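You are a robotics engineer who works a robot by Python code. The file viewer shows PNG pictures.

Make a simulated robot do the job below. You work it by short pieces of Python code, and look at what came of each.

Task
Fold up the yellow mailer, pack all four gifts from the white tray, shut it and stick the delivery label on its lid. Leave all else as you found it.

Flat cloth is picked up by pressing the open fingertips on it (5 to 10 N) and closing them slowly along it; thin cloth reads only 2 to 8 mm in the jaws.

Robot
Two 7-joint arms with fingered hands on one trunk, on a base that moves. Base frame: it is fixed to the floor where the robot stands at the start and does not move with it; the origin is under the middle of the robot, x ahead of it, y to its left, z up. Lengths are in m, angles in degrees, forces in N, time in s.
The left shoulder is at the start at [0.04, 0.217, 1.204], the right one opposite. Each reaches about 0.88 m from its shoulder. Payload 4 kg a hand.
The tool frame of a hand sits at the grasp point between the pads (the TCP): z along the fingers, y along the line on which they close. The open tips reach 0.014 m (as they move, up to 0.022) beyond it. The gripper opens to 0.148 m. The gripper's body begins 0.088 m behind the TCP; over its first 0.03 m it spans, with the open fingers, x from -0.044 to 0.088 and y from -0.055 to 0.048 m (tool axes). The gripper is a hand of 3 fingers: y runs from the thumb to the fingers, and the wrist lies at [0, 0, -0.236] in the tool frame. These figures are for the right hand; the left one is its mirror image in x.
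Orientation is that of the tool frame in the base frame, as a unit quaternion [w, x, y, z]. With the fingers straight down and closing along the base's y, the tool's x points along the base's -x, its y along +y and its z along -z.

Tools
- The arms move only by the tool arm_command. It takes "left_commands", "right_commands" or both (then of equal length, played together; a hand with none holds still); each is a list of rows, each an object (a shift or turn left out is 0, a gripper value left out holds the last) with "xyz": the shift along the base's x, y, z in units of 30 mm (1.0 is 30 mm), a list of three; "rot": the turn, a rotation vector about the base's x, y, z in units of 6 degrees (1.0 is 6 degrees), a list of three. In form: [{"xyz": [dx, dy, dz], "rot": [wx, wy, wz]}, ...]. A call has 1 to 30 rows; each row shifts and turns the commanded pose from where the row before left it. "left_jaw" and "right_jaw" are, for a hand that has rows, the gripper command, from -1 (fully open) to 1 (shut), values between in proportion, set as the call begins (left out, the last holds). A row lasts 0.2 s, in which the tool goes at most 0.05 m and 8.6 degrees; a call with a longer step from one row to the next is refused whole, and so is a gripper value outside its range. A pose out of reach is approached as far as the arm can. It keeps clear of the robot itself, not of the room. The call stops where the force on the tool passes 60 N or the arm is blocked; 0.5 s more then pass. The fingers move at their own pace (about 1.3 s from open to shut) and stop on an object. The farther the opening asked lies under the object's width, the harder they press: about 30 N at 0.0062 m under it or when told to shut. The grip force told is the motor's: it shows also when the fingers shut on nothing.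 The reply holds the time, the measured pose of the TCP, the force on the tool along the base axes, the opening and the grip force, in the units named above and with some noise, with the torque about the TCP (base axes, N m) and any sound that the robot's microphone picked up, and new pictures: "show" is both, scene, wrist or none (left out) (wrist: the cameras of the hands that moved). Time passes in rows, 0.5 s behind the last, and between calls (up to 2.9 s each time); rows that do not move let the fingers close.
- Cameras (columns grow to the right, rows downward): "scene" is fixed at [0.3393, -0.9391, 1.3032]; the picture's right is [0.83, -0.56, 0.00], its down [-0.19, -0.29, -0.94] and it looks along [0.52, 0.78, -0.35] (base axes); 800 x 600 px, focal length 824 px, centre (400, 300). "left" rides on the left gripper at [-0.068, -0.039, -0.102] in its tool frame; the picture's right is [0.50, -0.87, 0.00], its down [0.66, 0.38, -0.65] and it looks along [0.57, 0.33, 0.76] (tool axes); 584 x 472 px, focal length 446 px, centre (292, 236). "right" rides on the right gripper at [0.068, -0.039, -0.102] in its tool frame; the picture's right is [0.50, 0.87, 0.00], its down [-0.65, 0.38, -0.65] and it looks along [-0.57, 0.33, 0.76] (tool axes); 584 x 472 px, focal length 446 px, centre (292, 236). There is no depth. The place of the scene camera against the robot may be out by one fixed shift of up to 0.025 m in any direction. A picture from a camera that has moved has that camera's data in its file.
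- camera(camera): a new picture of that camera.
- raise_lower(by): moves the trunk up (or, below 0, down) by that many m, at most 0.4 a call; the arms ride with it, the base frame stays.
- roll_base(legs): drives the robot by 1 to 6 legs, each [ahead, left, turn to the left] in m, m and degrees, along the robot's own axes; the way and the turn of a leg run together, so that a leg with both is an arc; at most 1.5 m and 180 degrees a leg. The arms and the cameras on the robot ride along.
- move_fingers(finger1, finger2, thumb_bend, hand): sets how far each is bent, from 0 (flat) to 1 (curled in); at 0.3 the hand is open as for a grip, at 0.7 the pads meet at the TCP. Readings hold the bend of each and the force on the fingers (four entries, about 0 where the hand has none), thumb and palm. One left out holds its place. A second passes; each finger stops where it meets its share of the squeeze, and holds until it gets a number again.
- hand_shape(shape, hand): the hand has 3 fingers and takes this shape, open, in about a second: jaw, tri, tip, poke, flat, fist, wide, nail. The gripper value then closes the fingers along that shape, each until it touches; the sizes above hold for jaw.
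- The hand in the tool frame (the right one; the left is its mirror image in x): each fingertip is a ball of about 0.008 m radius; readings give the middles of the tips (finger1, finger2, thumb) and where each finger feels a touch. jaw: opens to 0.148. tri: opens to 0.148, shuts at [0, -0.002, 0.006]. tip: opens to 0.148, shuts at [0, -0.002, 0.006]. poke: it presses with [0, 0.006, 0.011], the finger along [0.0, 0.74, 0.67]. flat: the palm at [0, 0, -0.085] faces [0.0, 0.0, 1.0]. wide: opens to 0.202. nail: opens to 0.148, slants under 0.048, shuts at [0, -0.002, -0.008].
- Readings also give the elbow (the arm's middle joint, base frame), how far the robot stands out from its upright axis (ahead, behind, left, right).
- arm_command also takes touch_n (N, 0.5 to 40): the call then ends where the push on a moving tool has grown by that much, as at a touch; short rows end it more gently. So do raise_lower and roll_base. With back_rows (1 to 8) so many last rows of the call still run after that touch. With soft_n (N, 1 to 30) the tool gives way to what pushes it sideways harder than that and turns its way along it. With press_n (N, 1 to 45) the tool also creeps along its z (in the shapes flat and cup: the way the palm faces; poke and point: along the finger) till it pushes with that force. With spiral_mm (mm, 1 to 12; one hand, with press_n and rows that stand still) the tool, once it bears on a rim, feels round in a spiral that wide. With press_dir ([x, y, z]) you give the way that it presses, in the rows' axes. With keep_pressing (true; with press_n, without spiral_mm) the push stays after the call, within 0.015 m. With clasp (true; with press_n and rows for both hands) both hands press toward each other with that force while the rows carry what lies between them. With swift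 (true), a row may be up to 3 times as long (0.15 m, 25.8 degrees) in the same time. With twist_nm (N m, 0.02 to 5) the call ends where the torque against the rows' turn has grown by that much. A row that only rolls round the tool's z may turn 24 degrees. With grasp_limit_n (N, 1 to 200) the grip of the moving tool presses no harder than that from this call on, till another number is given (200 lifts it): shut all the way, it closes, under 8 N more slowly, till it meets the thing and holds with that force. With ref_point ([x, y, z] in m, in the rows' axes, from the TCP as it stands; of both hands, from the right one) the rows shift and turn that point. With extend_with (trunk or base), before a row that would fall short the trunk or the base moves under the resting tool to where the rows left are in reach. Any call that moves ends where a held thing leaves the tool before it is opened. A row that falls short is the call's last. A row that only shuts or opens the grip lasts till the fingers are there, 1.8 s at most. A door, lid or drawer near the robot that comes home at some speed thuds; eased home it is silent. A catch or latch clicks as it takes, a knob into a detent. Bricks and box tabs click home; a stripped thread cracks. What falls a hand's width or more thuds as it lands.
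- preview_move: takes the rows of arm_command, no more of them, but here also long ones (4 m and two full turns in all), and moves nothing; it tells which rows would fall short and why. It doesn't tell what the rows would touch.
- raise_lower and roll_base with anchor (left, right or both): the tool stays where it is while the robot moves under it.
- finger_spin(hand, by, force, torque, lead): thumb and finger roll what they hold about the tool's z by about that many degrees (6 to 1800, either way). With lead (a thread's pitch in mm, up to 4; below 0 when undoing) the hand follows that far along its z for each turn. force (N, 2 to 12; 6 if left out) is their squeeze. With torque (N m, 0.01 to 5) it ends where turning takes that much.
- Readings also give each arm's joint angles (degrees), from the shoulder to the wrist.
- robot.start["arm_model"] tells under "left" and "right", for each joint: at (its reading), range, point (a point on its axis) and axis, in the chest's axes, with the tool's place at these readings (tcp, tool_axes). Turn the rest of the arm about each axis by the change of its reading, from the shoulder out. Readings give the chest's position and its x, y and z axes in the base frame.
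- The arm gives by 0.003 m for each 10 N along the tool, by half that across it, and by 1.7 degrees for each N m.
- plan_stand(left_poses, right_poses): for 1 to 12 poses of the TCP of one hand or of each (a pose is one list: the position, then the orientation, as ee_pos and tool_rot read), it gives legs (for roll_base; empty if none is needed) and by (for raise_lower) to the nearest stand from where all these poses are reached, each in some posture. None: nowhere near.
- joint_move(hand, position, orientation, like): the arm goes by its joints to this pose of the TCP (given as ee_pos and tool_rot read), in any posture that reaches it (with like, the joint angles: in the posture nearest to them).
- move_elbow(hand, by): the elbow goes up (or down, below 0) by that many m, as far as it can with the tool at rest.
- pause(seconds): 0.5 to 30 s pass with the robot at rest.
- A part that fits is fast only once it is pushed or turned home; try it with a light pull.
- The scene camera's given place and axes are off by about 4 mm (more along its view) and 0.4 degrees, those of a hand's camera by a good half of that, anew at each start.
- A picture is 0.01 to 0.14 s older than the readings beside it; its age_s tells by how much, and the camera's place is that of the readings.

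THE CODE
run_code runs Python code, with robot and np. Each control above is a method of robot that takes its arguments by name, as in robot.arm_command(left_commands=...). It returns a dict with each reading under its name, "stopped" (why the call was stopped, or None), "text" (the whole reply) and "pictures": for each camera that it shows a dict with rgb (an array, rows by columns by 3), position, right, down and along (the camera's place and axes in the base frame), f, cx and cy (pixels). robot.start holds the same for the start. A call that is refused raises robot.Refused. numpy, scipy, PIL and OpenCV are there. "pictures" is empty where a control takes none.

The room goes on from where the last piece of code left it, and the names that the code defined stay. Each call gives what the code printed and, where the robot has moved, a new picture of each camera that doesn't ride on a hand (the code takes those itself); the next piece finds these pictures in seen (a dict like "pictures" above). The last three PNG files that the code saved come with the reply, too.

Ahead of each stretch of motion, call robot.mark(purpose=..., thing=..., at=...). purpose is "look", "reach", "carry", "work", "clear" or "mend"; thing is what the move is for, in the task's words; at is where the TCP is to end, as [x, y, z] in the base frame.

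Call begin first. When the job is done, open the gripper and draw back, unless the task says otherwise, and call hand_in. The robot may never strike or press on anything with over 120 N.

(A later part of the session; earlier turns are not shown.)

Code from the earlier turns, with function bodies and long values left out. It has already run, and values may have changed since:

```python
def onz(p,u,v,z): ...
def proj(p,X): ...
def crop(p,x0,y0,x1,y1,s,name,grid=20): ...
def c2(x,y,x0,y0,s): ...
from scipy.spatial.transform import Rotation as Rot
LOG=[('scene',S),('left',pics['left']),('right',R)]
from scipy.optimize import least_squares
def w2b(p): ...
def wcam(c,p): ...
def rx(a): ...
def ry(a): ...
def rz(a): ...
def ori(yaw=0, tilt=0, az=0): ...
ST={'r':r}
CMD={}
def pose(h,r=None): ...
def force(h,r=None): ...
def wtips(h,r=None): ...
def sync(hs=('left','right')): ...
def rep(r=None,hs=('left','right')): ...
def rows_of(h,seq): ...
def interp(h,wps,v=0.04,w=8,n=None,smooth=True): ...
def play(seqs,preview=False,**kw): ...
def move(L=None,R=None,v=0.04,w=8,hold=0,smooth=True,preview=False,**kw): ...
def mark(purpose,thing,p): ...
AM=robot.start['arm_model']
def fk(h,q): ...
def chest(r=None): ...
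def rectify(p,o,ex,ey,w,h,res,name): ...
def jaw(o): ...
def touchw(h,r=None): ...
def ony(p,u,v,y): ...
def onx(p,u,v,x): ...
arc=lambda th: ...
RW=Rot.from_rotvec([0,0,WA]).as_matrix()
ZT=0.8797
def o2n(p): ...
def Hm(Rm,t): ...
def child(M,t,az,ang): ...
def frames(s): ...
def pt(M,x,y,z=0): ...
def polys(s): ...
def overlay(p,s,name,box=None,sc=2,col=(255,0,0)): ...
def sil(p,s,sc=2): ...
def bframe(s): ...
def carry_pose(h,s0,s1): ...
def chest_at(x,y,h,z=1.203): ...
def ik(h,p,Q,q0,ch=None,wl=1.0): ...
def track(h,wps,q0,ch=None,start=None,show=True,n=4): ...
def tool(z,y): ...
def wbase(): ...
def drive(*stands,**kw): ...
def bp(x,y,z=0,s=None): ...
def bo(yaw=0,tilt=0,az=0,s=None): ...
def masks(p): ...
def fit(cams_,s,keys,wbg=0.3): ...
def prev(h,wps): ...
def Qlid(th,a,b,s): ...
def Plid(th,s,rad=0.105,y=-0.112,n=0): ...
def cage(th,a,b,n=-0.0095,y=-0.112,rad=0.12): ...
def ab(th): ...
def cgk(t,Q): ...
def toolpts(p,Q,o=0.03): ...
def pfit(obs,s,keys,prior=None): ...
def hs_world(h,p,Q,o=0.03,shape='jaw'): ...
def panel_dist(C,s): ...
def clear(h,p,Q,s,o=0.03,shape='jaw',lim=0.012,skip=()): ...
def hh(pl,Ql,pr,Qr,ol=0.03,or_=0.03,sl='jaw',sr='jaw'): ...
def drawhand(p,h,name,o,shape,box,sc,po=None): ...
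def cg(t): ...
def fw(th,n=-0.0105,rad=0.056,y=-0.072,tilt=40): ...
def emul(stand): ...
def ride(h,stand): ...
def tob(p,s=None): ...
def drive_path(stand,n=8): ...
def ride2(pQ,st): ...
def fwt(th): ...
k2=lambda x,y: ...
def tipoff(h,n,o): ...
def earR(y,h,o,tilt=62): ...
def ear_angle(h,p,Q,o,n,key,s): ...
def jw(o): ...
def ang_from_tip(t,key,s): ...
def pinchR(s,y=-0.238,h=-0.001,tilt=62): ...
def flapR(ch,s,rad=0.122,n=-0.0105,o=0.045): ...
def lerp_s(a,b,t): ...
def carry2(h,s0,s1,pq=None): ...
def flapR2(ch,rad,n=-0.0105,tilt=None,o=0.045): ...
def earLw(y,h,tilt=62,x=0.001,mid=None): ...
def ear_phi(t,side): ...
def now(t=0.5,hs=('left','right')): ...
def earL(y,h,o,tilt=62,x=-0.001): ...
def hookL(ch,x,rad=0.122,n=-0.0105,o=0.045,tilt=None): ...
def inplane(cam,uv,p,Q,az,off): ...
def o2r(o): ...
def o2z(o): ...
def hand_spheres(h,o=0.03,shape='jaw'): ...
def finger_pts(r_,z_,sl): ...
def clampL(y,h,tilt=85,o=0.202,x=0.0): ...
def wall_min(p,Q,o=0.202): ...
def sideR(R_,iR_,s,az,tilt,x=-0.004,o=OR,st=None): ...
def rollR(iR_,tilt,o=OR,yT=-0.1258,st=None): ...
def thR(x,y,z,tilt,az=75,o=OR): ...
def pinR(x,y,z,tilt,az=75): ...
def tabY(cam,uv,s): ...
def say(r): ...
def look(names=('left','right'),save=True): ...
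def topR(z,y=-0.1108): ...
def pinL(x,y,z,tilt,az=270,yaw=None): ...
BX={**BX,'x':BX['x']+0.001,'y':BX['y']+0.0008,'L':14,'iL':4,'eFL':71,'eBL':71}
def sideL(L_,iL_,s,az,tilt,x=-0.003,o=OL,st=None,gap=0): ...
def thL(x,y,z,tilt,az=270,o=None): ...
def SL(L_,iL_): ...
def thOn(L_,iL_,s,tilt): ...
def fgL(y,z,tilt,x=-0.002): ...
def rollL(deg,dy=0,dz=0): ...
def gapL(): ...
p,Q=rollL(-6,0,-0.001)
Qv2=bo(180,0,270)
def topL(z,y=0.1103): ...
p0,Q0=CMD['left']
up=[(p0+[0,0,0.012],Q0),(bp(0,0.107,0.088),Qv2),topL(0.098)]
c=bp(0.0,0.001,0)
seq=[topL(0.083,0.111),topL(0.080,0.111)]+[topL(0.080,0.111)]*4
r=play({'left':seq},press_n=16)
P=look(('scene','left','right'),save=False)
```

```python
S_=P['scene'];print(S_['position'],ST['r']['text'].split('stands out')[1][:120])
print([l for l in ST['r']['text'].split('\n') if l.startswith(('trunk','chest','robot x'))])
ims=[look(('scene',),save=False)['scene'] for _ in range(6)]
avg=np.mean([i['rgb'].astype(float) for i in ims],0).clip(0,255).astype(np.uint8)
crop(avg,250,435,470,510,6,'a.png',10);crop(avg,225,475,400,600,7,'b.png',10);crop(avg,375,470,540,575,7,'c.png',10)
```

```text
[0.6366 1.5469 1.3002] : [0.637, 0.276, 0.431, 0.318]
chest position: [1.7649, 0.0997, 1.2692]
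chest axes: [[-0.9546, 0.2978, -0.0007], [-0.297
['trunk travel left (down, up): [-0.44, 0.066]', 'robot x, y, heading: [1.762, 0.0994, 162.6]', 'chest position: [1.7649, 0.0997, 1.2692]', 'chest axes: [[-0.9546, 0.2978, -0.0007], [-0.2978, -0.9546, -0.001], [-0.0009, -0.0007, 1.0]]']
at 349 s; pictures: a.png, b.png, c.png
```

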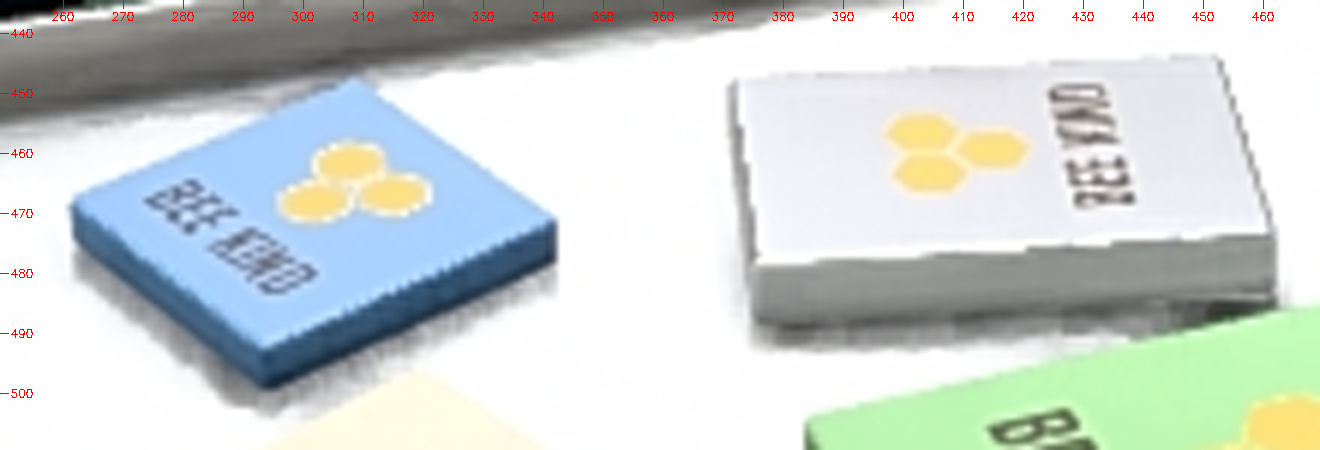

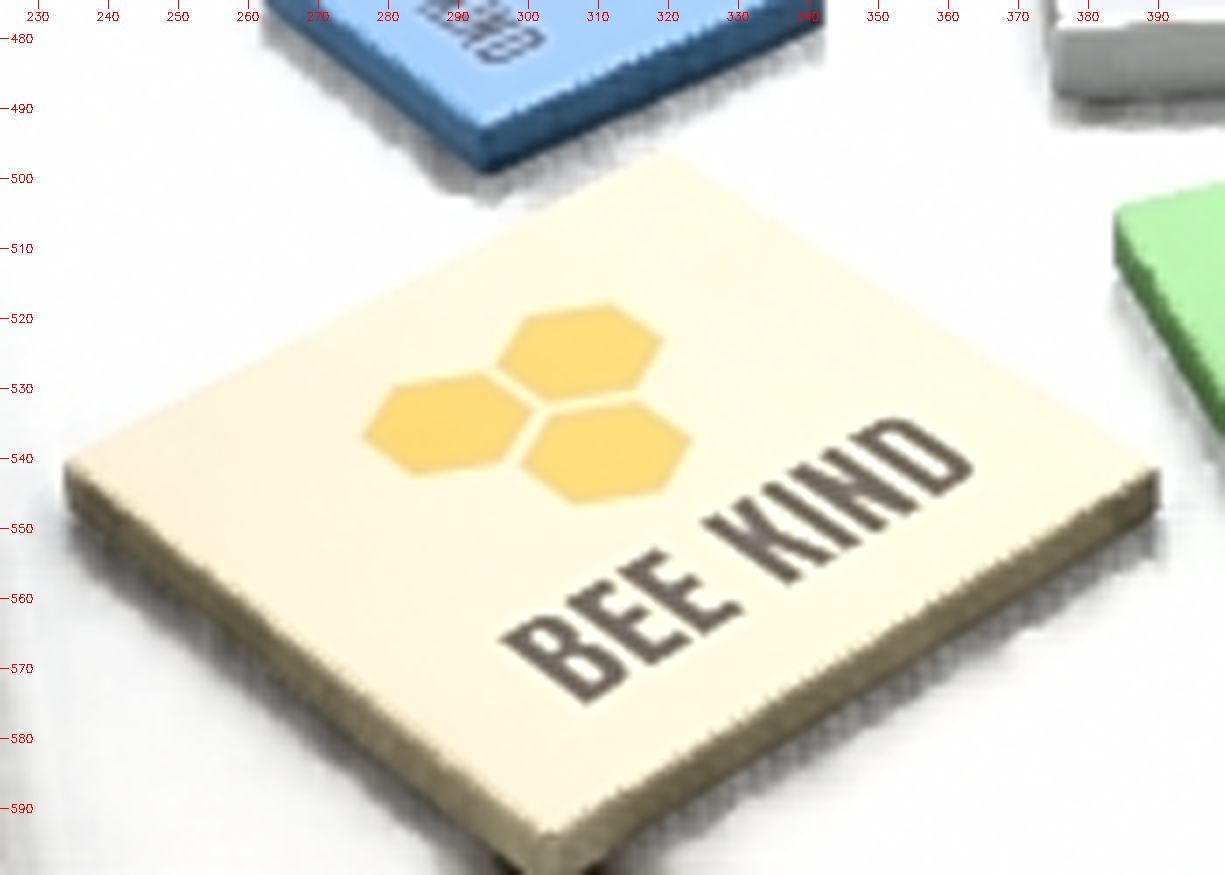

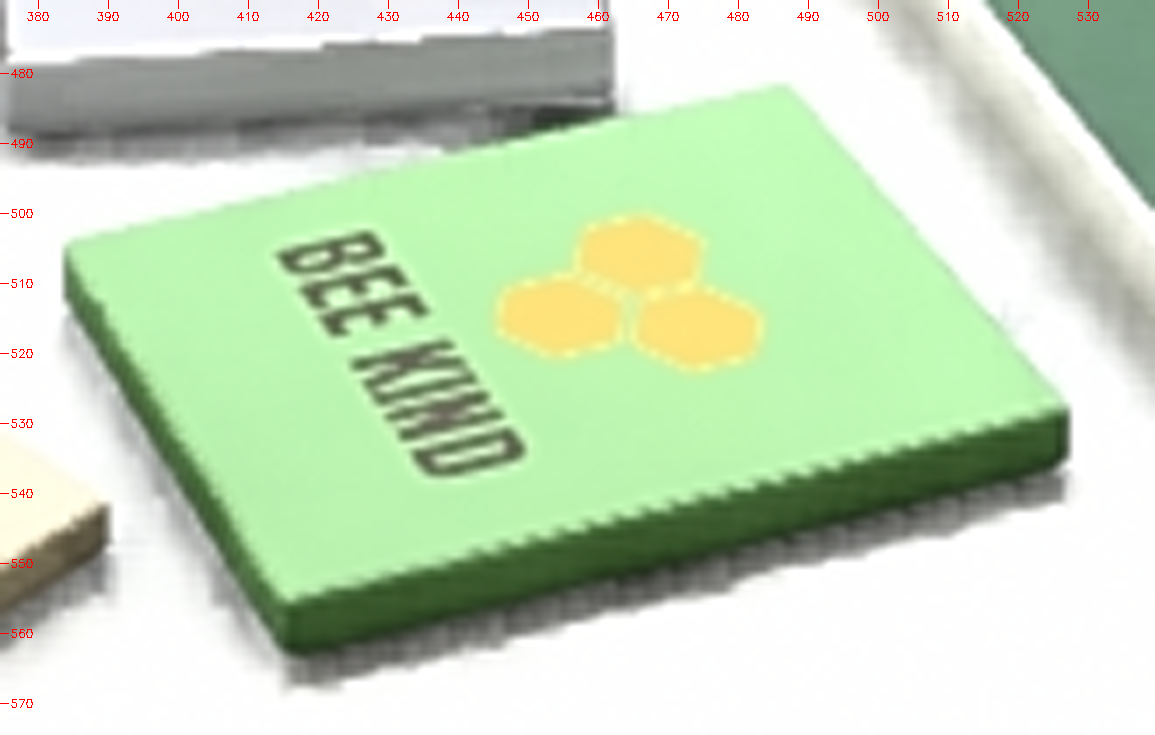

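```python
ZF=ZT+0.003
G={'blue':([c2(*u,250,435,6) for u in [(357,75),(557,218),(266,344),(72,200)]],[(1,c2(556,261,250,435,6)),(2,c2(268,390,250,435,6)),(3,c2(73,243,250,435,6))]),
'grey':([c2(*u,250,435,6) for u in [(731,81),(1217,56),(1275,230),(756,263)]],[(2,c2(1275,295,250,435,6)),(3,c2(755,328,250,435,6))]),
'cream':([c2(*u,225,475,7) for u in [(670,147),(1160,466),(548,832),(64,463)]],[(1,c2(1158,511,225,475,7)),(3,c2(66,508,225,475,7))]),
'green':([c2(*u,375,470,7) for u in [(785,84),(1069,405),(286,603),(64,245)]],[(1,c2(1068,459,375,470,7)),(2,c2(290,657,375,470,7)),(3,c2(66,293,375,470,7))])}
def rectpts(x,y,a,w,h): R_=rz(a)[:2,:2];return np.array([[x,y]+R_@[sx*w/2,sy*h/2] for sx,sy in((1,1),(1,-1),(-1,-1),(-1,1))])
GF={}
for k,(top,bot) in G.items():
    q=np.array([onz(S_,*u,ZF+0.008)[:2] for u in top]);c=q.mean(0);d=(q[0]+q[1])/2-c;a=np.degrees(np.arctan2(d[1],d[0]))
    def f(x):
        r_=rectpts(*x[:5]);return np.concatenate([proj(S_,np.r_[r_[i],ZF+x[5]])-top[i] for i in range(4)]+[proj(S_,np.r_[r_[i],ZF])-u for i,u in bot])
    o=least_squares(f,[*c,a,np.linalg.norm(q[1]-q[2]),np.linalg.norm(q[0]-q[1]),0.008],x_scale=[.01,.01,5,.01,.01,.01]);GF[k]=o.x
    print(k,o.x.round(4),'res',abs(o.fun).max().round(2));print(rectpts(*o.x[:5]).round(3).tolist())
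for uv in [(199,447),(464,408),(592,567),(219,599)]: print(onz(S_,*uv,ZT+0.021).round(3))
for uv in [(590,586),(205,461),(462,423)]: print('low',onz(S_,*uv,ZT+0.002).round(3))
print(AM['left']['range'])
cp,cR=chest();print(cp,cp+fk('left',ST['r']['left_joint angles'])[2]@cR.T)
```

```text
blue [   0.5028    0.9002 -158.4783    0.0532    0.0528    0.008 ] res 0.8
[[0.488, 0.866], [0.468, 0.915], [0.518, 0.934], [0.537, 0.885]]
grey [   0.4011    0.926  -103.2414    0.052     0.0784    0.0113] res 0.28
[[0.433, 0.892], [0.357, 0.91], [0.369, 0.96], [0.445, 0.942]]
cream [   0.5187    1.0043 -154.8304    0.0889    0.0882    0.0066] res 0.57
[[0.497, 0.946], [0.46, 1.025], [0.54, 1.063], [0.578, 0.983]]
green [   0.3989    1.0123 -178.2906    0.0986    0.0731    0.0072] res 0.5
[[0.351, 0.974], [0.349, 1.047], [0.447, 1.05], [0.449, 0.977]]
[0.588 0.847 0.901]
[0.323 0.858 0.901]
[0.333 1.119 0.901]
[0.599 1.062 0.901]
low [0.332 1.118 0.882]
low [0.584 0.842 0.882]
low [0.323 0.855 0.882]
[[-66.0, 170.0], [-23.0, 147.0], [-147.0, 147.0], [2.0, 144.0], [-164.0, 164.0], [-164.0, 164.0], [-172.0, 172.0]]
[-0.5017  0.1884  1.2692] [[-0.4588  0.3331  1.2699]
 [-0.4549  0.4031  1.2699]
 [-0.3557  0.4443  1.2913]
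 [-0.1114  0.5172  1.327 ]
 [-0.0446  0.4615  1.2919]
 [ 0.0403  0.3176  1.204 ]
 [ 0.0408  0.3169  1.149 ]]
at 349 s; pictures: none, as the robot has not moved
```

```python
def sdrect(P_,g):
    l=(np.asarray(P_)[...,:2]-g[:2])@rz(g[2])[:2,:2];d=abs(l)-np.array([g[3],g[4]])/2
    return np.linalg.norm(np.maximum(d,0),axis=-1)+np.minimum(d.max(-1),0)
TR=np.array([0.459,0.983,-2.0,0.262,0.258])  # inside of the tray's rim
def grasp_eval(g,others,c,az,dr=0.006,rt=0.007):
    rs=np.arange(0.11,0.005,-0.0005);E=[np.array([np.cos(np.radians(az+a)),np.sin(np.radians(az+a))]) for a in(0,120,240)]
    R_=[];Nn=[];cm=[];pts=[]
    for e in E:
        d=sdrect(c+rs[:,None]*e,g);i=np.argmax(d<=rt)
        if d[i]>rt: return None
        p=c+rs[i]*e;l=(p-g[:2])@rz(g[2])[:2,:2];dd=abs(l)-g[3:5]/2;k=dd.argmax();n=np.zeros(2);n[k]=np.sign(l[k]);n=rz(g[2])[:2,:2]@n
        R_.append(rs[i]);Nn.append(np.degrees(np.arccos(np.clip(n@e,-1,1))));cm.append(-dd[1-k]);pts.append(p)
    r0=max(R_)+dr;cl=1
    for e in E:
        p=c+np.array([r0,r0+0.003])[:,None]*e
        for o_ in others: cl=min(cl,sdrect(p,o_).min()-0.008)
        sl=np.interp(r0,[0.008,0.031,0.056,0.082],[56,45,28,0]);cl=min(cl,-sdrect(c+(r0+0.012*np.tan(np.radians(sl)))*e,TR)-0.009)
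    return dict(r=np.round(R_,4),dev=np.round(Nn),corner=round(min(cm),4),clear=round(cl,4),r0=r0)
def search(k,left,top=5):
    g=GF[k];oth=[GF[j] for j in left if j!=k];out=[]
    for az in np.arange(0,120,5.):
        for dx in np.arange(-0.02,0.0201,0.002):
            for dy in np.arange(-0.02,0.0201,0.002):
                c=g[:2]+[dx,dy];e=grasp_eval(g,oth,c,az)
                if e is None or e['corner']<0.007 or np.ptp(e['r'])>0.010 or e['dev'].max()>41: continue
                out.append((min(e['clear'],0.008)+0.3*min(e['corner'],0.015)-0.3*np.ptp(e['r'])-0.0002*e['dev'].max(),az,dx,dy,e))
    out.sort(key=lambda t:-t[0]);seen_=set()
    for s_,az,dx,dy,e in out:
        if az//15 in seen_: continue
        seen_.add(az//15);print('  ',k,'az',az,'d',round(dx,3),round(dy,3),e)
        if len(seen_)>=top: break
import time;t=time.time()
for k,left in(('green',GF),('cream',GF),('cream',['cream','blue','grey']),('grey',['grey','blue']),('blue',['blue'])): print(k,list(left));search(k,left,3)
print(time.time()-t)
```

```text
green ['blue', 'grey', 'cream', 'green']
   green az 115.0 d -0.002 -0.004 {'r': array([0.0515, 0.049 , 0.0585]), 'dev': array([23., 37.,  7.]), 'corner': np.float64(0.0179), 'clear': np.float64(-0.0023), 'r0': np.float64(0.06449999999999996)}
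   green az 0.0 d 0.006 -0.0 {'r': array([0.05  , 0.0495, 0.0505]), 'dev': array([ 2., 28., 32.]), 'corner': np.float64(0.0287), 'clear': np.float64(-0.0067), 'r0': np.float64(0.056499999999999946)}
   green az 65.0 d -0.004 -0.002 {'r': array([0.0505, 0.052 , 0.0495]), 'dev': array([27.,  3., 33.]), 'corner': np.float64(0.0262), 'clear': np.float64(-0.0063), 'r0': np.float64(0.05799999999999995)}
cream ['blue', 'grey', 'cream', 'green']
   cream az 85.0 d 0.004 0.002 {'r': array([0.0585, 0.0555, 0.059 ]), 'dev': array([30.,  0., 30.]), 'corner': np.float64(0.0106), 'clear': np.float64(0.0013), 'r0': np.float64(0.06499999999999996)}
   cream az 90.0 d -0.0 -0.002 {'r': array([0.058 , 0.0505, 0.06  ]), 'dev': array([25.,  5., 35.]), 'corner': np.float64(0.011), 'clear': np.float64(0.0015), 'r0': np.float64(0.06599999999999996)}
   cream az 25.0 d -0.0 -0.0 {'r': array([0.051 , 0.0585, 0.059 ]), 'dev': array([ 0., 30., 30.]), 'corner': np.float64(0.0148), 'clear': np.float64(-0.0042), 'r0': np.float64(0.06499999999999996)}
cream ['cream', 'blue', 'grey']
   cream az 55.0 d -0.002 0.004 {'r': array([0.059 , 0.059 , 0.0555]), 'dev': array([30., 30.,  0.]), 'corner': np.float64(0.01), 'clear': np.float64(0.0222), 'r0': np.float64(0.06499999999999996)}
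   cream az 85.0 d -0.002 -0.0 {'r': array([0.058 , 0.0495, 0.0595]), 'dev': array([30.,  0., 30.]), 'corner': np.float64(0.0167), 'clear': np.float64(0.0069), 'r0': np.float64(0.06549999999999996)}
   cream az 60.0 d 0.002 0.002 {'r': array([0.059 , 0.0595, 0.052 ]), 'dev': array([35., 25.,  5.]), 'corner': np.float64(0.0094), 'clear': np.float64(0.0244), 'r0': np.float64(0.06549999999999996)}
grey ['grey', 'blue']
   grey az 45.0 d -0.006 0.002 {'r': array([0.038 , 0.0395, 0.038 ]), 'dev': array([32.,  2., 28.]), 'corner': np.float64(0.0242), 'clear': np.float64(0.0075), 'r0': np.float64(0.045499999999999936)}
   grey az 100.0 d 0.008 -0.004 {'r': array([0.038 , 0.0385, 0.0375]), 'dev': array([23., 37.,  7.]), 'corner': np.float64(0.0195), 'clear': np.float64(0.009), 'r0': np.float64(0.044499999999999935)}
   grey az 40.0 d -0.006 0.004 {'r': array([0.038 , 0.0395, 0.0385]), 'dev': array([37.,  7., 23.]), 'corner': np.float64(0.0188), 'clear': np.float64(0.0087), 'r0': np.float64(0.045499999999999936)}
blue ['blue']
   blue az 85.0 d -0.002 -0.002 {'r': array([0.0385, 0.031 , 0.0385]), 'dev': array([27.,  3., 33.]), 'corner': np.float64(0.0079), 'clear': np.float64(0.0077), 'r0': np.float64(0.044499999999999935)}
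   blue az 105.0 d 0.002 0.004 {'r': array([0.0305, 0.04  , 0.0375]), 'dev': array([ 7., 23., 37.]), 'corner': np.float64(0.0071), 'clear': np.float64(0.0031), 'r0': np.float64(0.04599999999999994)}
   blue az 55.0 d 0.004 0.002 {'r': array([0.0345, 0.0425, 0.0335]), 'dev': array([33., 27.,  3.]), 'corner': np.float64(0.007), 'clear': np.float64(-0.0093), 'r0': np.float64(0.04849999999999994)}
67.83649110794067
at 349 s; pictures: none, as the robot has not moved
```

```python
def Lq(thaz,tilt=0,az=0): return ori(thaz-270,tilt,az)   # left hand, thumb azimuth
print(Lq(90)[:,1].round(2),Lq(180)[:,1].round(2))
SG=np.array([(0.203,0.702,1.14),(0.18,1.11,1.14)])
def segd(a,b,c,d,n=25):
    A=a+(b-a)*np.linspace(0,1,n)[:,None];B=c+(d-c)*np.linspace(0,1,n)[:,None];return np.linalg.norm(A[:,None]-B[None],axis=2).min()
def armsign(pts): return min(segd(pts[i],pts[j],*SG) for i,j in((1,3),(3,5)))
q00=[90,60,-100,40,-90,70,0]
for hd,bx,by in((-50,-0.30,0.80),(-60,-0.295,0.82),(-70,-0.295,0.86),(-80,-0.295,0.88),(-70,-0.28,0.86)):
  for cz in(1.27,1.32):
    ch=chest_at(bx,by,hd,cz);print('== heading',hd,bx,by,cz)
    for nm,p,ta in(('cream',(0.521,1.005,0.897),205),('cream',(0.521,1.005,0.897),325),('grey',(0.40,0.928,0.897),165),('box',(0.11,0.40,0.897),180),('boxup',(0.11,0.45,1.19),180)):
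        best=None
        for q7 in(-120,0,120):
            q,e,pts=ik('left',p,Lq(ta),q00[:6]+[q7],ch)
            if best is None or e<best[1]-0.3: best=(q,e,pts)
        q,e,pts=best;print('  ',nm,ta,'err %.1f'%e,q.round(0),'elb',pts[3].round(2),'sign %.3f'%armsign(pts))
```

```text
[ 0. -1.  0.] [1. 0. 0.]
== heading -50 -0.3 0.8 1.27
   cream 205 err 2.7 [  71.   58. -147.    7.  -43.   87.  172.] elb [0.24 0.96 1.18] sign 0.054
   cream 325 err 2.5 [  69.   61. -101.   11.  -88.   88.  -64.] elb [0.25 0.96 1.19] sign 0.064
   grey 165 err 0.0 [  83.   84. -110.   82. -108.   75. -169.] elb [0.21 1.09 1.25] sign 0.110
   box 180 err 0.0 [  86.   11. -111.   67. -108.   81.  -96.] elb [0.15 0.66 1.23] sign 0.115
   boxup 180 err 0.0 [ 118.   19. -108.   81.  -95.  104. -106.] elb [0.17 0.72 1.43] sign 0.266
== heading -50 -0.3 0.8 1.32
   cream 205 err 9.5 [  60.   64.  -92.   21.  -90.   76. -172.] elb [0.24 0.99 1.23] sign 0.096
   cream 325 err 8.2 [ 61.  60. -99.  11. -81.  78. -60.] elb [0.24 0.96 1.21] sign 0.086
   grey 165 err 0.0 [  76.   80. -112.   77. -101.   65. -167.] elb [0.22 1.07 1.29] sign 0.135
   box 180 err 0.0 [  80.    9. -112.   62. -109.   77.  -97.] elb [0.14 0.65 1.25] sign 0.134
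   boxup 180 err 0.0 [ 113.   20. -108.   85.  -98.   99. -101.] elb [0.18 0.72 1.45] sign 0.291
== heading -60 -0.295 0.82 1.27
   cream 205 err 0.0 [  66.   81. -105.   33.  -80.   79. -171.] elb [0.26 1.01 1.23] sign 0.097
   cream 325 err 0.0 [  67.   81. -108.   33.  -79.   78.  -51.] elb [0.26 1.01 1.23] sign 0.098
   grey 165 err 0.0 [  73.   97. -104.   88. -106.   71. -165.] elb [0.22 1.09 1.27] sign 0.125
   box 180 err 0.0 [  86.   22. -111.   75. -110.   80.  -90.] elb [0.18 0.65 1.24] sign 0.112
   boxup 180 err 0.0 [ 119.   29. -110.   87.  -98.  106. -100.] elb [0.19 0.72 1.43] sign 0.252
== heading -60 -0.295 0.82 1.32
   cream 205 err 0.6 [  50.   66. -120.    5.  -48.   83.  172.] elb [0.25 0.95 1.2 ] sign 0.079
   cream 325 err 0.2 [ 48.  69. -94.  12. -72.  81. -63.] elb [0.26 0.96 1.22] sign 0.093
   grey 165 err 0.0 [  71.   92. -111.   83.  -99.   59. -162.] elb [0.23 1.07 1.31] sign 0.150
   box 180 err 0.0 [  80.   20. -111.   70. -111.   76.  -90.] elb [0.17 0.64 1.25] sign 0.131
   boxup 180 err 0.0 [ 114.   31. -109.   91. -100.  101.  -95.] elb [0.21 0.71 1.45] sign 0.279
== heading -70 -0.295 0.86 1.27
   cream 205 err 0.0 [  68.   92. -119.   41.  -67.   71. -167.] elb [0.27 1.01 1.25] sign 0.117
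   cream 325 err 0.0 [  67.   92. -117.   41.  -67.   71.  -47.] elb [0.27 1.01 1.25] sign 0.117
   grey 165 err 0.0 [  70.  107. -106.   91. -101.   64. -161.] elb [0.23 1.09 1.29] sign 0.143
   box 180 err 0.0 [  86.   31. -111.   75. -110.   80.  -88.] elb [0.19 0.65 1.24] sign 0.113
   boxup 180 err 0.0 [ 120.   38. -112.   88. -101.  108.  -99.] elb [0.2  0.71 1.42] sign 0.243
== heading -70 -0.295 0.86 1.32
   cream 205 err 0.2 [  12.   83.  -66.   31.  -63.   70. -172.] elb [0.27 0.99 1.25] sign 0.128
   cream 325 err 0.0 [  42.   83. -111.   30.  -44.   67.  -56.] elb [0.27 0.98 1.26] sign 0.134
   grey 165 err 0.0 [  70.  101. -115.   86.  -95.   53. -159.] elb [0.25 1.06 1.32] sign 0.163
   box 180 err 0.0 [  80.   29. -110.   70. -111.   75.  -89.] elb [0.18 0.64 1.26] sign 0.133
   boxup 180 err 0.0 [ 115.   39. -111.   92. -103.  103.  -94.] elb [0.21 0.71 1.44] sign 0.271
== heading -80 -0.295 0.88 1.27
   cream 205 err 0.0 [ 101.  107. -134.   41.  -88.   78. -168.] elb [0.26 1.02 1.23] sign 0.101
   cream 325 err 0.0 [  83.  103. -138.   41.  -62.   70.  -50.] elb [0.27 1.   1.26] sign 0.119
   grey 165 err 0.0 [  70.  117. -113.   91.  -95.   58. -162.] elb [0.24 1.07 1.31] sign 0.151
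   box 180 err 0.0 [  86.   44. -110.   81. -112.   79.  -85.] elb [0.2  0.64 1.24] sign 0.114
   boxup 180 err 0.0 [ 123.   50. -113.   93. -106.  113.  -98.] elb [0.22 0.71 1.4 ] sign 0.231
== heading -80 -0.295 0.88 1.32
   cream 205 err 0.0 [  16.   85. -121.   30.   -1.   66.  170.] elb [0.28 0.94 1.26] sign 0.135
   cream 325 err 0.0 [  14.   85. -118.   30.   -1.   66.  -70.] elb [0.28 0.94 1.26] sign 0.135
   grey 165 err 0.0 [  75.  112. -124.   87.  -91.   49. -160.] elb [0.25 1.05 1.33] sign 0.166
   box 180 err 0.0 [  80.   41. -110.   76. -112.   74.  -84.] elb [0.19 0.63 1.26] sign 0.137
   boxup 180 err 0.0 [ 117.   52. -112.   96. -108.  107.  -93.] elb [0.23 0.7  1.42] sign 0.259
== heading -70 -0.28 0.86 1.27
   cream 205 err 0.0 [  76.   97. -120.   50.  -77.   70. -160.] elb [0.27 1.04 1.26] sign 0.123
   cream 325 err 0.0 [  71.   96. -117.   50.  -75.   69.  -41.] elb [0.28 1.04 1.26] sign 0.125
   grey 165 err 0.0 [  69.  108. -106.   95. -103.   63. -158.] elb [0.24 1.1  1.29] sign 0.149
   box 180 err 0.0 [  86.   30. -111.   77. -111.   80.  -86.] elb [0.2  0.64 1.24] sign 0.111
   boxup 180 err 0.0 [ 120.   37. -111.   89. -101.  108.  -97.] elb [0.22 0.71 1.42] sign 0.238
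== heading -70 -0.28 0.86 1.32
   cream 205 err 0.0 [  51.   88. -116.   42.  -49.   60. -168.] elb [0.29 1.   1.29] sign 0.155
   cream 325 err 0.0 [  53.   88. -118.   42.  -49.   60.  -49.] elb [0.29 1.   1.29] sign 0.155
   grey 165 err 0.0 [  69.  102. -115.   90.  -98.   52. -155.] elb [0.26 1.07 1.33] sign 0.169
   box 180 err 0.0 [  80.   28. -110.   72. -112.   75.  -86.] elb [0.19 0.64 1.26] sign 0.132
   boxup 180 err 0.0 [ 115.   38. -110.   93. -103.  103.  -92.] elb [0.23 0.7  1.44] sign 0.266
at 349 s; pictures: none, as the robot has not moved
```

```python
BX.update(B=85.5,lid=-1)
sync()
pr,Qr=pose('right');pl,Ql=pose('left')
def hookL(s,z=0.056,y=0.097,x=0.008):
    Q=bo(180,0,270,s);return bp(x,y,z,s)-Q@(tipoff('left','f1',0.041)+tipoff('left','f2',0.041))/2,Q
S1={**BX,'x':0.085,'y':0.25,'yaw':3};S2={**BX,'x':0.10,'y':0.32,'yaw':0};S3={**BX,'x':0.10,'y':0.40,'yaw':0}
LW=[hookL(BX,0.088,0.104,0.003),hookL(BX,0.083,0.093,0.006),hookL(BX,0.056,0.091)]
for p,Q in LW: print('L',p.round(3),clear('left',p,Q,BX,0.041))
RW1=[(bp(-0.006,-0.034,0.065),bo(-15,4,60)),(bp(-0.02,-0.04,0.115),bo(-8,0,60))]
RW2=[(np.array([-0.07,0.07,1.04]),ori(35)),(np.array([-0.15,-0.05,1.07]),ori(85))]
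for p,Q in RW1+RW2: print('R',p.round(3),clear('right',p,Q,BX,0.04),hh(*LW[-1],p,Q,0.041,0.04))
LD=[hookL(S1),hookL(S2),hookL(S3)]
LU=[hookL(S3,0.075,0.090,0.0),(np.array([0.07,0.505,1.04]),ori(178)),(np.array([0.07,0.52,1.215]),ori(175))]
for p,Q in LU: print('U',p.round(3),clear('left',p,Q,S3,0.041,lim=0.02))
q=track('left',LW+LD+LU,ST['r']['left_joint angles']);q=track('right',RW1+RW2,ST['r']['right_joint angles'])
```

```text
L [0.05  0.31  0.976] sL-f1tip:10 sL-f2tip:10 iL-f1tip:11 iL-f2tip:11
L [0.054 0.299 0.971] iL-f1tip:12 iL-f2tip:12 sL-f1tip:12 sL-f2tip:12
L [0.057 0.297 0.944] iL-f1tip:8 iL-f2tip:8 iL-f20:9 iL-f10:9 L-thtip:9 eBL-thtip:12
R [0.06  0.157 0.947]  wrist-wrist:45
R [0.046 0.15  0.997]  wrist-wrist:47
R [-0.07  0.07  1.04]  palm-f22:147
R [-0.15 -0.05  1.07]  wrist-palm:311
U [0.1   0.504 0.963] L-thtip:9 iL-f2tip:10 iL-f1tip:10 sL-thtip:11 sL-f1tip:11 sL-f2tip:11 iL-f20:12 iL-f10:12 L-th0:13 sL-f10:13 sL-f20:13 sL-th0:14 eFL-f1tip:17 eBL-f2tip:17 iL-thtip:17 L-f2tip:18 L-f1tip:18 eFL-f10:19 eBL-f20:19 L-f20:20 L-f10:20
U [0.07  0.505 1.04 ] 
U [0.07  0.52  1.215] 
l [0.05  0.31  0.976] err 0.0 q [  96.   27. -112.   85. -108.   85.  132.] elb [-0.11  0.52  1.29] wr [0.05 0.31 1.21]
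l [0.054 0.299 0.971] err 0.0 q [  92.   26. -106.   83. -113.   90.  130.] elb [-0.11  0.52  1.27] wr [0.05 0.3  1.21]
l [0.057 0.297 0.944] err 0.0 q [  87.   25. -103.   81. -117.   90.  130.] elb [-0.11  0.51  1.25] wr [0.06 0.3  1.18]
l [0.087 0.362 0.944] err 0.0 q [  87.   30. -103.   74. -115.   90.  114.] elb [-0.12  0.54  1.25] wr [0.09 0.36 1.18]
l [0.108 0.431 0.944] err 0.0 q [  87.   34. -103.   67. -113.   90.   99.] elb [-0.13  0.57  1.25] wr [0.11 0.43 1.18]
l [0.108 0.511 0.944] err 0.0 q [  86.   41. -102.   63. -113.   90.   89.] elb [-0.15  0.6   1.25] wr [0.11 0.51 1.18]
l [0.1   0.504 0.963] err 0.0 q [  88.   42. -102.   68. -114.   93.   91.] elb [-0.15  0.61  1.26] wr [0.1 0.5 1.2]
l [0.07  0.505 1.04 ] err 0.0 q [  98.   48. -103.   80. -115.  102.   91.] elb [-0.17  0.64  1.3 ] wr [0.07 0.5  1.28]
l [0.07  0.52  1.215] err 0.0 q [ 119.   43. -109.   69. -113.  122.   69.] elb [-0.19  0.62  1.4 ] wr [0.07 0.52 1.45]
r [0.06  0.157 0.947] err 0.0 q [  72.    8.  -74.   69.  106. -112.    9.] elb [-0.13 -0.07  1.17] wr [0.05 0.14 1.18]
r [0.046 0.15  0.997] err 0.0 q [  80.    9.  -80.   73.  118. -117.   10.] elb [-0.12 -0.07  1.21] wr [0.05 0.15 1.23]
r [-0.07  0.07  1.04] err 0.0 q [  86.   29.  -84.  111.  127. -116.   -7.] elb [-0.15 -0.2   1.25] wr [-0.07  0.07  1.28]
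r [-0.15 -0.05  1.07] err 0.0 q [  90.   52.  -83.  131.  135. -118.  -59.] elb [-0.24 -0.31  1.28] wr [-0.15 -0.05  1.31]
at 349 s; pictures: none, as the robot has not moved
```

```python
mark('reach','yellow mailer',LW[-1][0])
up=lambda ws,d:[(p+[0,0,d],Q) for p,Q in ws]
r=move(L=up(LW,0.009),R=up(RW1,0.011),v=0.02,w=6);rep();sync()
print([tob(t).round(4) for t in wtips('left',ST['r'])])
P=look(('scene','right'),save=False);overlay(P['scene'],BX,'b.png',(350,70,560,280),4);overlay(P['right'],BX,'c.png',None,2)
```

```text
L p [0.0564 0.3006 0.9449] z [-0.    0.01 -1.  ] y [ 0.12 -0.99 -0.01] F [ 0.4 -0.5 -0.6] M [-0.   -0.02 -0.01] open 0.042 grip 0.1 wide [0.59, 0.59, 0.59] ff [0.0, 0.0, 0.1, 0.0, 0.1, 0.1]
   tips [[0.0341, 0.2828, 0.9389], [0.0825, 0.2889, 0.9388], [0.0529, 0.3281, 0.9391]] elbow [-0.099  0.496  1.314] q [99.9, 21.9, -124.3, 84.9, -97.1, 72.2, 137.2]
R p [0.0441 0.1485 0.9947] z [-0.01  0.   -1.  ] y [0.03 1.   0.  ] F [0.5 0.6 0. ] M [-0.01  0.01  0.  ] open 0.0406 grip 0.1 wide [0.59, 0.59, 0.59] ff [0.1, 0.0, 0.0, 0.1, 0.0, 0.0]
   tips [[0.0199, 0.1633, 0.9888], [0.0685, 0.1615, 0.9881], [0.0439, 0.1208, 0.9886]] elbow [-0.119 -0.082  1.197] q [77.4, 9.3, -75.3, 76.6, 117.3, -122.7, 15.3]
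t | 351.7 | chest | [-0.495  0.188  1.268] | left joints allow a turn about the tool's z of: [300.0, -40.0] | right joints allow a turn about the tool's z of: [200.0, -200.0]
[array([-0.0162,  0.0936,  0.0569]), array([0.0326, 0.0939, 0.0568]), array([0.0079, 0.1364, 0.0571])]
at 352 s; pictures: scene, b.png, c.png
```

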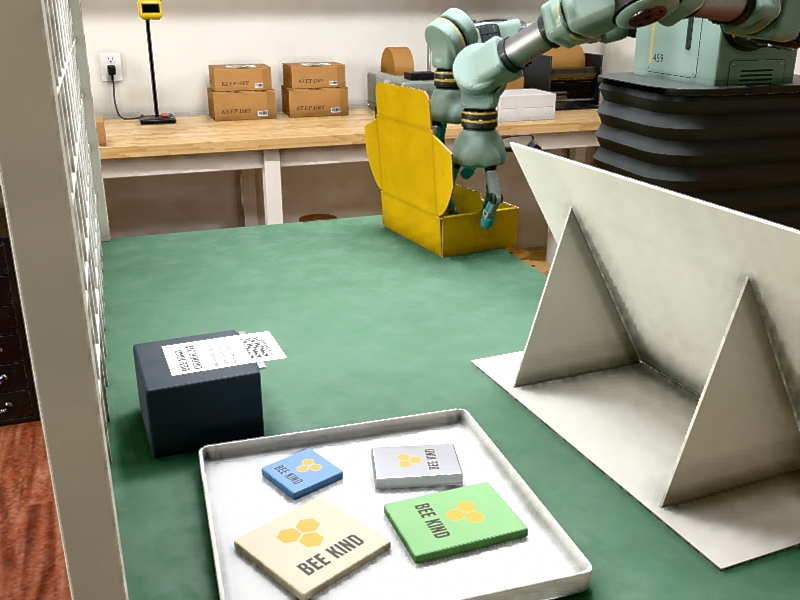

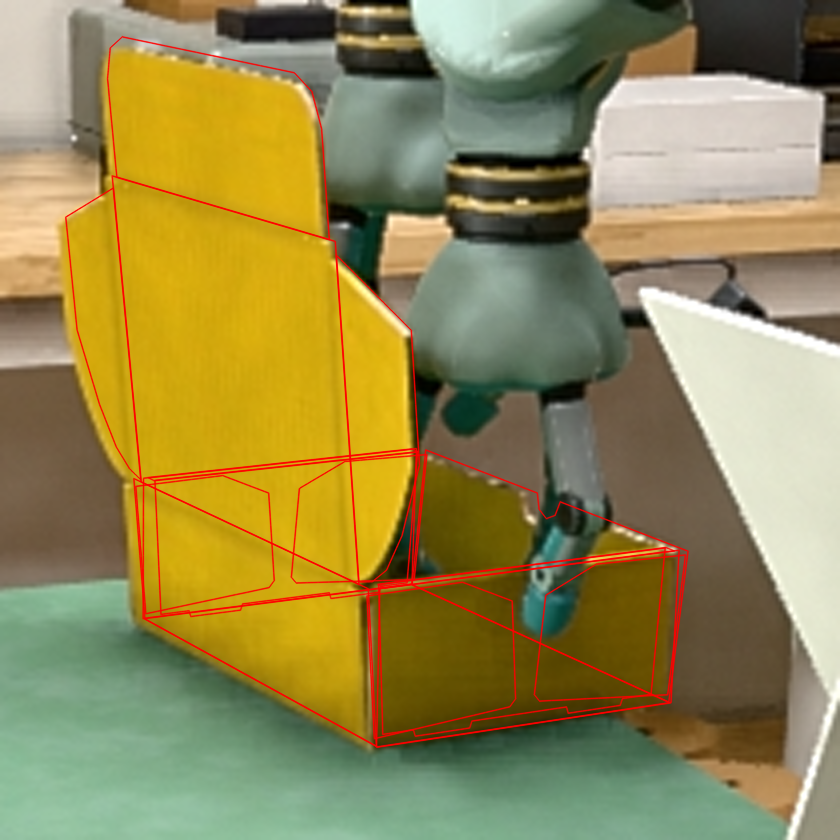

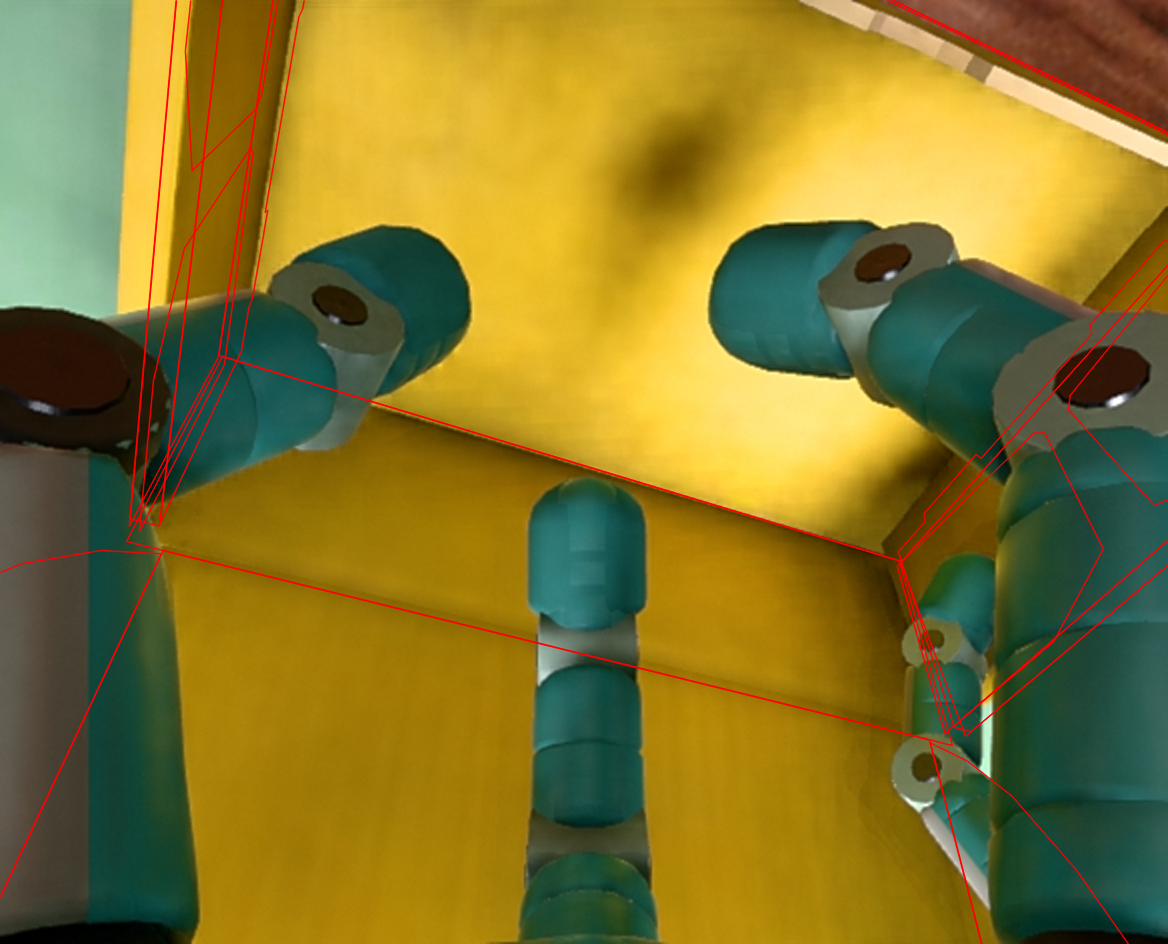

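```python
RW2=[(np.array([-0.06,0.08,1.04]),ori(35)),(np.array([-0.12,-0.03,1.07]),ori(85))]
mark('carry','yellow mailer',LD[-1][0])
r=move(L=LD,R=RW2,v=0.018,w=7.5);rep()
BX=dict(S3)
P=look(('scene','left'),save=False);overlay(P['scene'],BX,'b.png',(330,70,600,330),3);overlay(P['left'],BX,'c.png',None,2)
```

```text
L p [0.107 0.509 0.942] z [-0.01  0.   -1.  ] y [-0. -1. -0.] F [0.1 0.2 0. ] M [ 0.04 -0.01 -0.01] open 0.042 grip 0.1 wide [0.59, 0.59, 0.59] ff [0.2, 0.0, 0.0, 0.0, 0.0, 0.0]
   tips [[0.082, 0.4937, 0.9368], [0.1314, 0.4939, 0.9361], [0.1069, 0.5367, 0.9359]] elbow [-0.14   0.596  1.287] q [98.6, 39.1, -124.9, 67.7, -93.4, 78.0, 93.4]
R p [-0.1198 -0.0321  1.0714] z [ 0.  0. -1.] y [-1.    0.08 -0.  ] F [ 0.  -0.1 -0.2] M [-0.   -0.02 -0.01] open 0.0406 grip 0.1 wide [0.59, 0.59, 0.59] ff [0.0, 0.1, 0.0, 0.0, 0.0, 0.0]
   tips [[-0.1358, -0.0555, 1.0652], [-0.1316, -0.007, 1.065], [-0.0922, -0.0336, 1.0654]] elbow [-0.212 -0.288  1.237] q [82.4, 45.7, -69.4, 126.5, 143.5, -132.9, -49.2]
t | 355.5 | chest | [-0.497  0.188  1.258] | left joints allow a turn about the tool's z of: [260.0, -80.0] | right joints allow a turn about the tool's z of: [270.0, -140.0]
at 356 s; pictures: scene, b.png, c.png
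```

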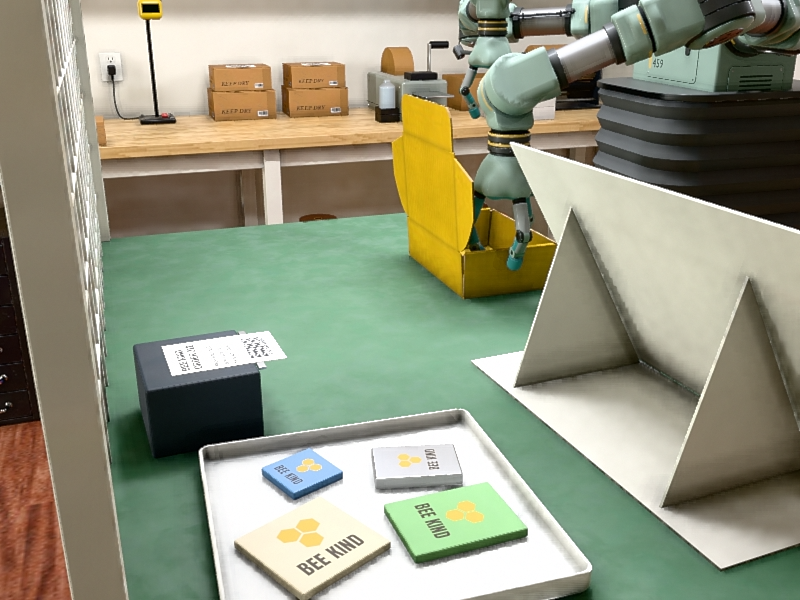

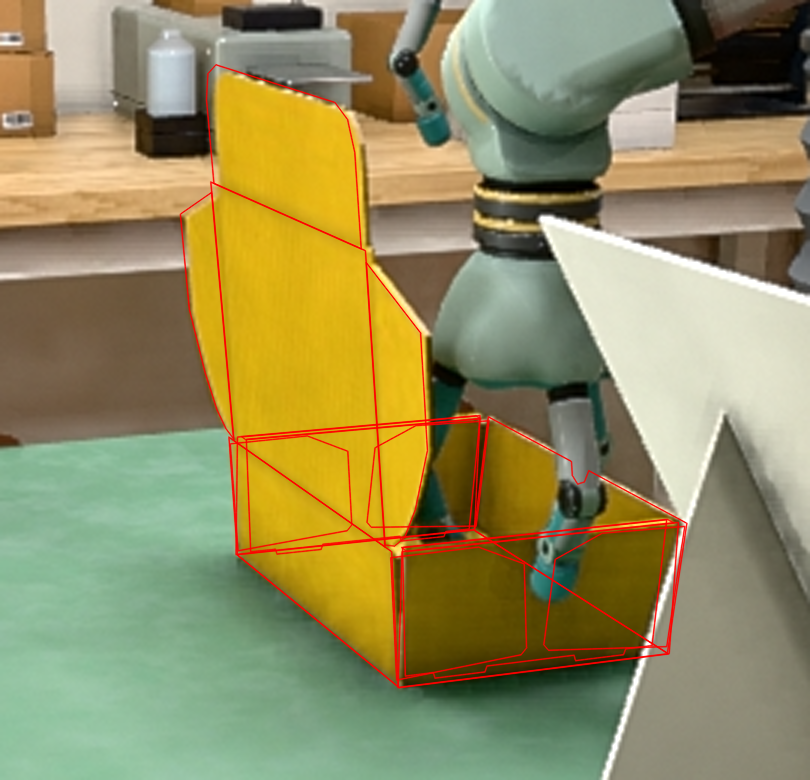

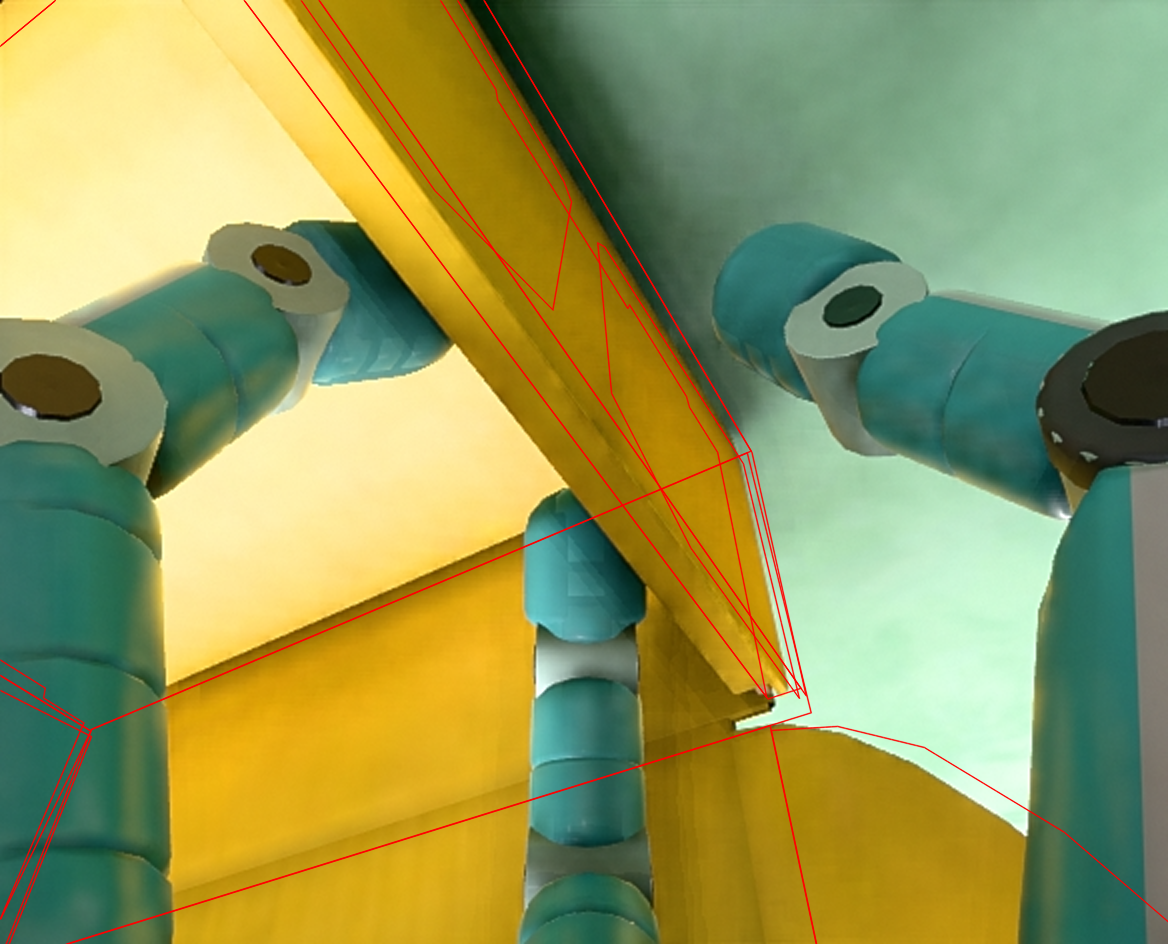

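```python
l=P['left'];sc_=P['scene']
obs=[(l,'B',0.0695,0.114,c2(773,705,0,0,2)),(l,'lid',0,0.106,c2(735,722,0,0,2)),(l,'sL',0.0063,-0.072,c2(736,694,0,0,2)),
(sc_,'base',0.074,0.115,c2(400,687,330,70,3)),(sc_,'base',0.074,-0.115,c2(238,555,330,70,3)),(sc_,'lid',0.1435,0.106,c2(373,250,330,70,3)),(sc_,'lid',0.1435,-0.106,c2(214,184,330,70,3)),(sc_,'F',0.068,0.114,c2(487,417,330,70,3))]
s=pfit(obs,BX,['x','y','yaw','B','lid']);print({k:s[k] for k in('x','y','yaw','B','lid')});BX=s
print([l_ for l_ in robot.start['text'].split('\n') if 'stands' in l_])
cp=chest()[0]
for uv in[(601,85),(597,120),(594,165),(603,180)]:
    d=sc_['along']+(uv[0]-sc_['cx'])/sc_['f']*sc_['right']+(uv[1]-sc_['cy'])/sc_['f']*sc_['down'];t=(cp[:2]-sc_['position'][:2])@d[:2]/(d[:2]@d[:2]);q=sc_['position']+t*d
    print(uv,(q-[cp[0],cp[1],0]).round(3),np.linalg.norm(q[:2]-cp[:2]).round(3))
print(robot.plan_stand(left_poses=[list(w2b(np.array([0.521,1.005,0.897])))+list(np.roll(Rot.from_matrix(RW@Lq(85)).as_quat(),1)),list(w2b(np.array([0.105,0.393,0.897])))+list(np.roll(Rot.from_matrix(RW@Lq(60)).as_quat(),1))])['text'])
crop(sc_,560,0,800,300,3,'a.png',20);print(wbase(),len(LOG))
```

```text
res [ 1.3  0.2 -0.1 -1.7 -0.6  1.   0.8 -1.2 -0.2 -1.  -0.3 -0.6  0.1 -1.2  0.  -0.9]
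{'x': 0.0971, 'y': 0.3947, 'yaw': 0.4426, 'B': 86.8777, 'lid': -2.45}
['stands out: [0.514, 0.276, 0.495, 0.545]']
(601, 85) [ 0.181 -0.117  1.126] 0.215
(597, 120) [ 0.183 -0.118  1.056] 0.217
(594, 165) [ 0.181 -0.117  0.964] 0.216
(603, 180) [ 0.162 -0.108  0.933] 0.195
legs: None
by: None
(np.float64(-0.49900417727442725), np.float64(0.18943438120921544), np.float64(-3.25)) 237
at 356 s; pictures: scene, a.png
```

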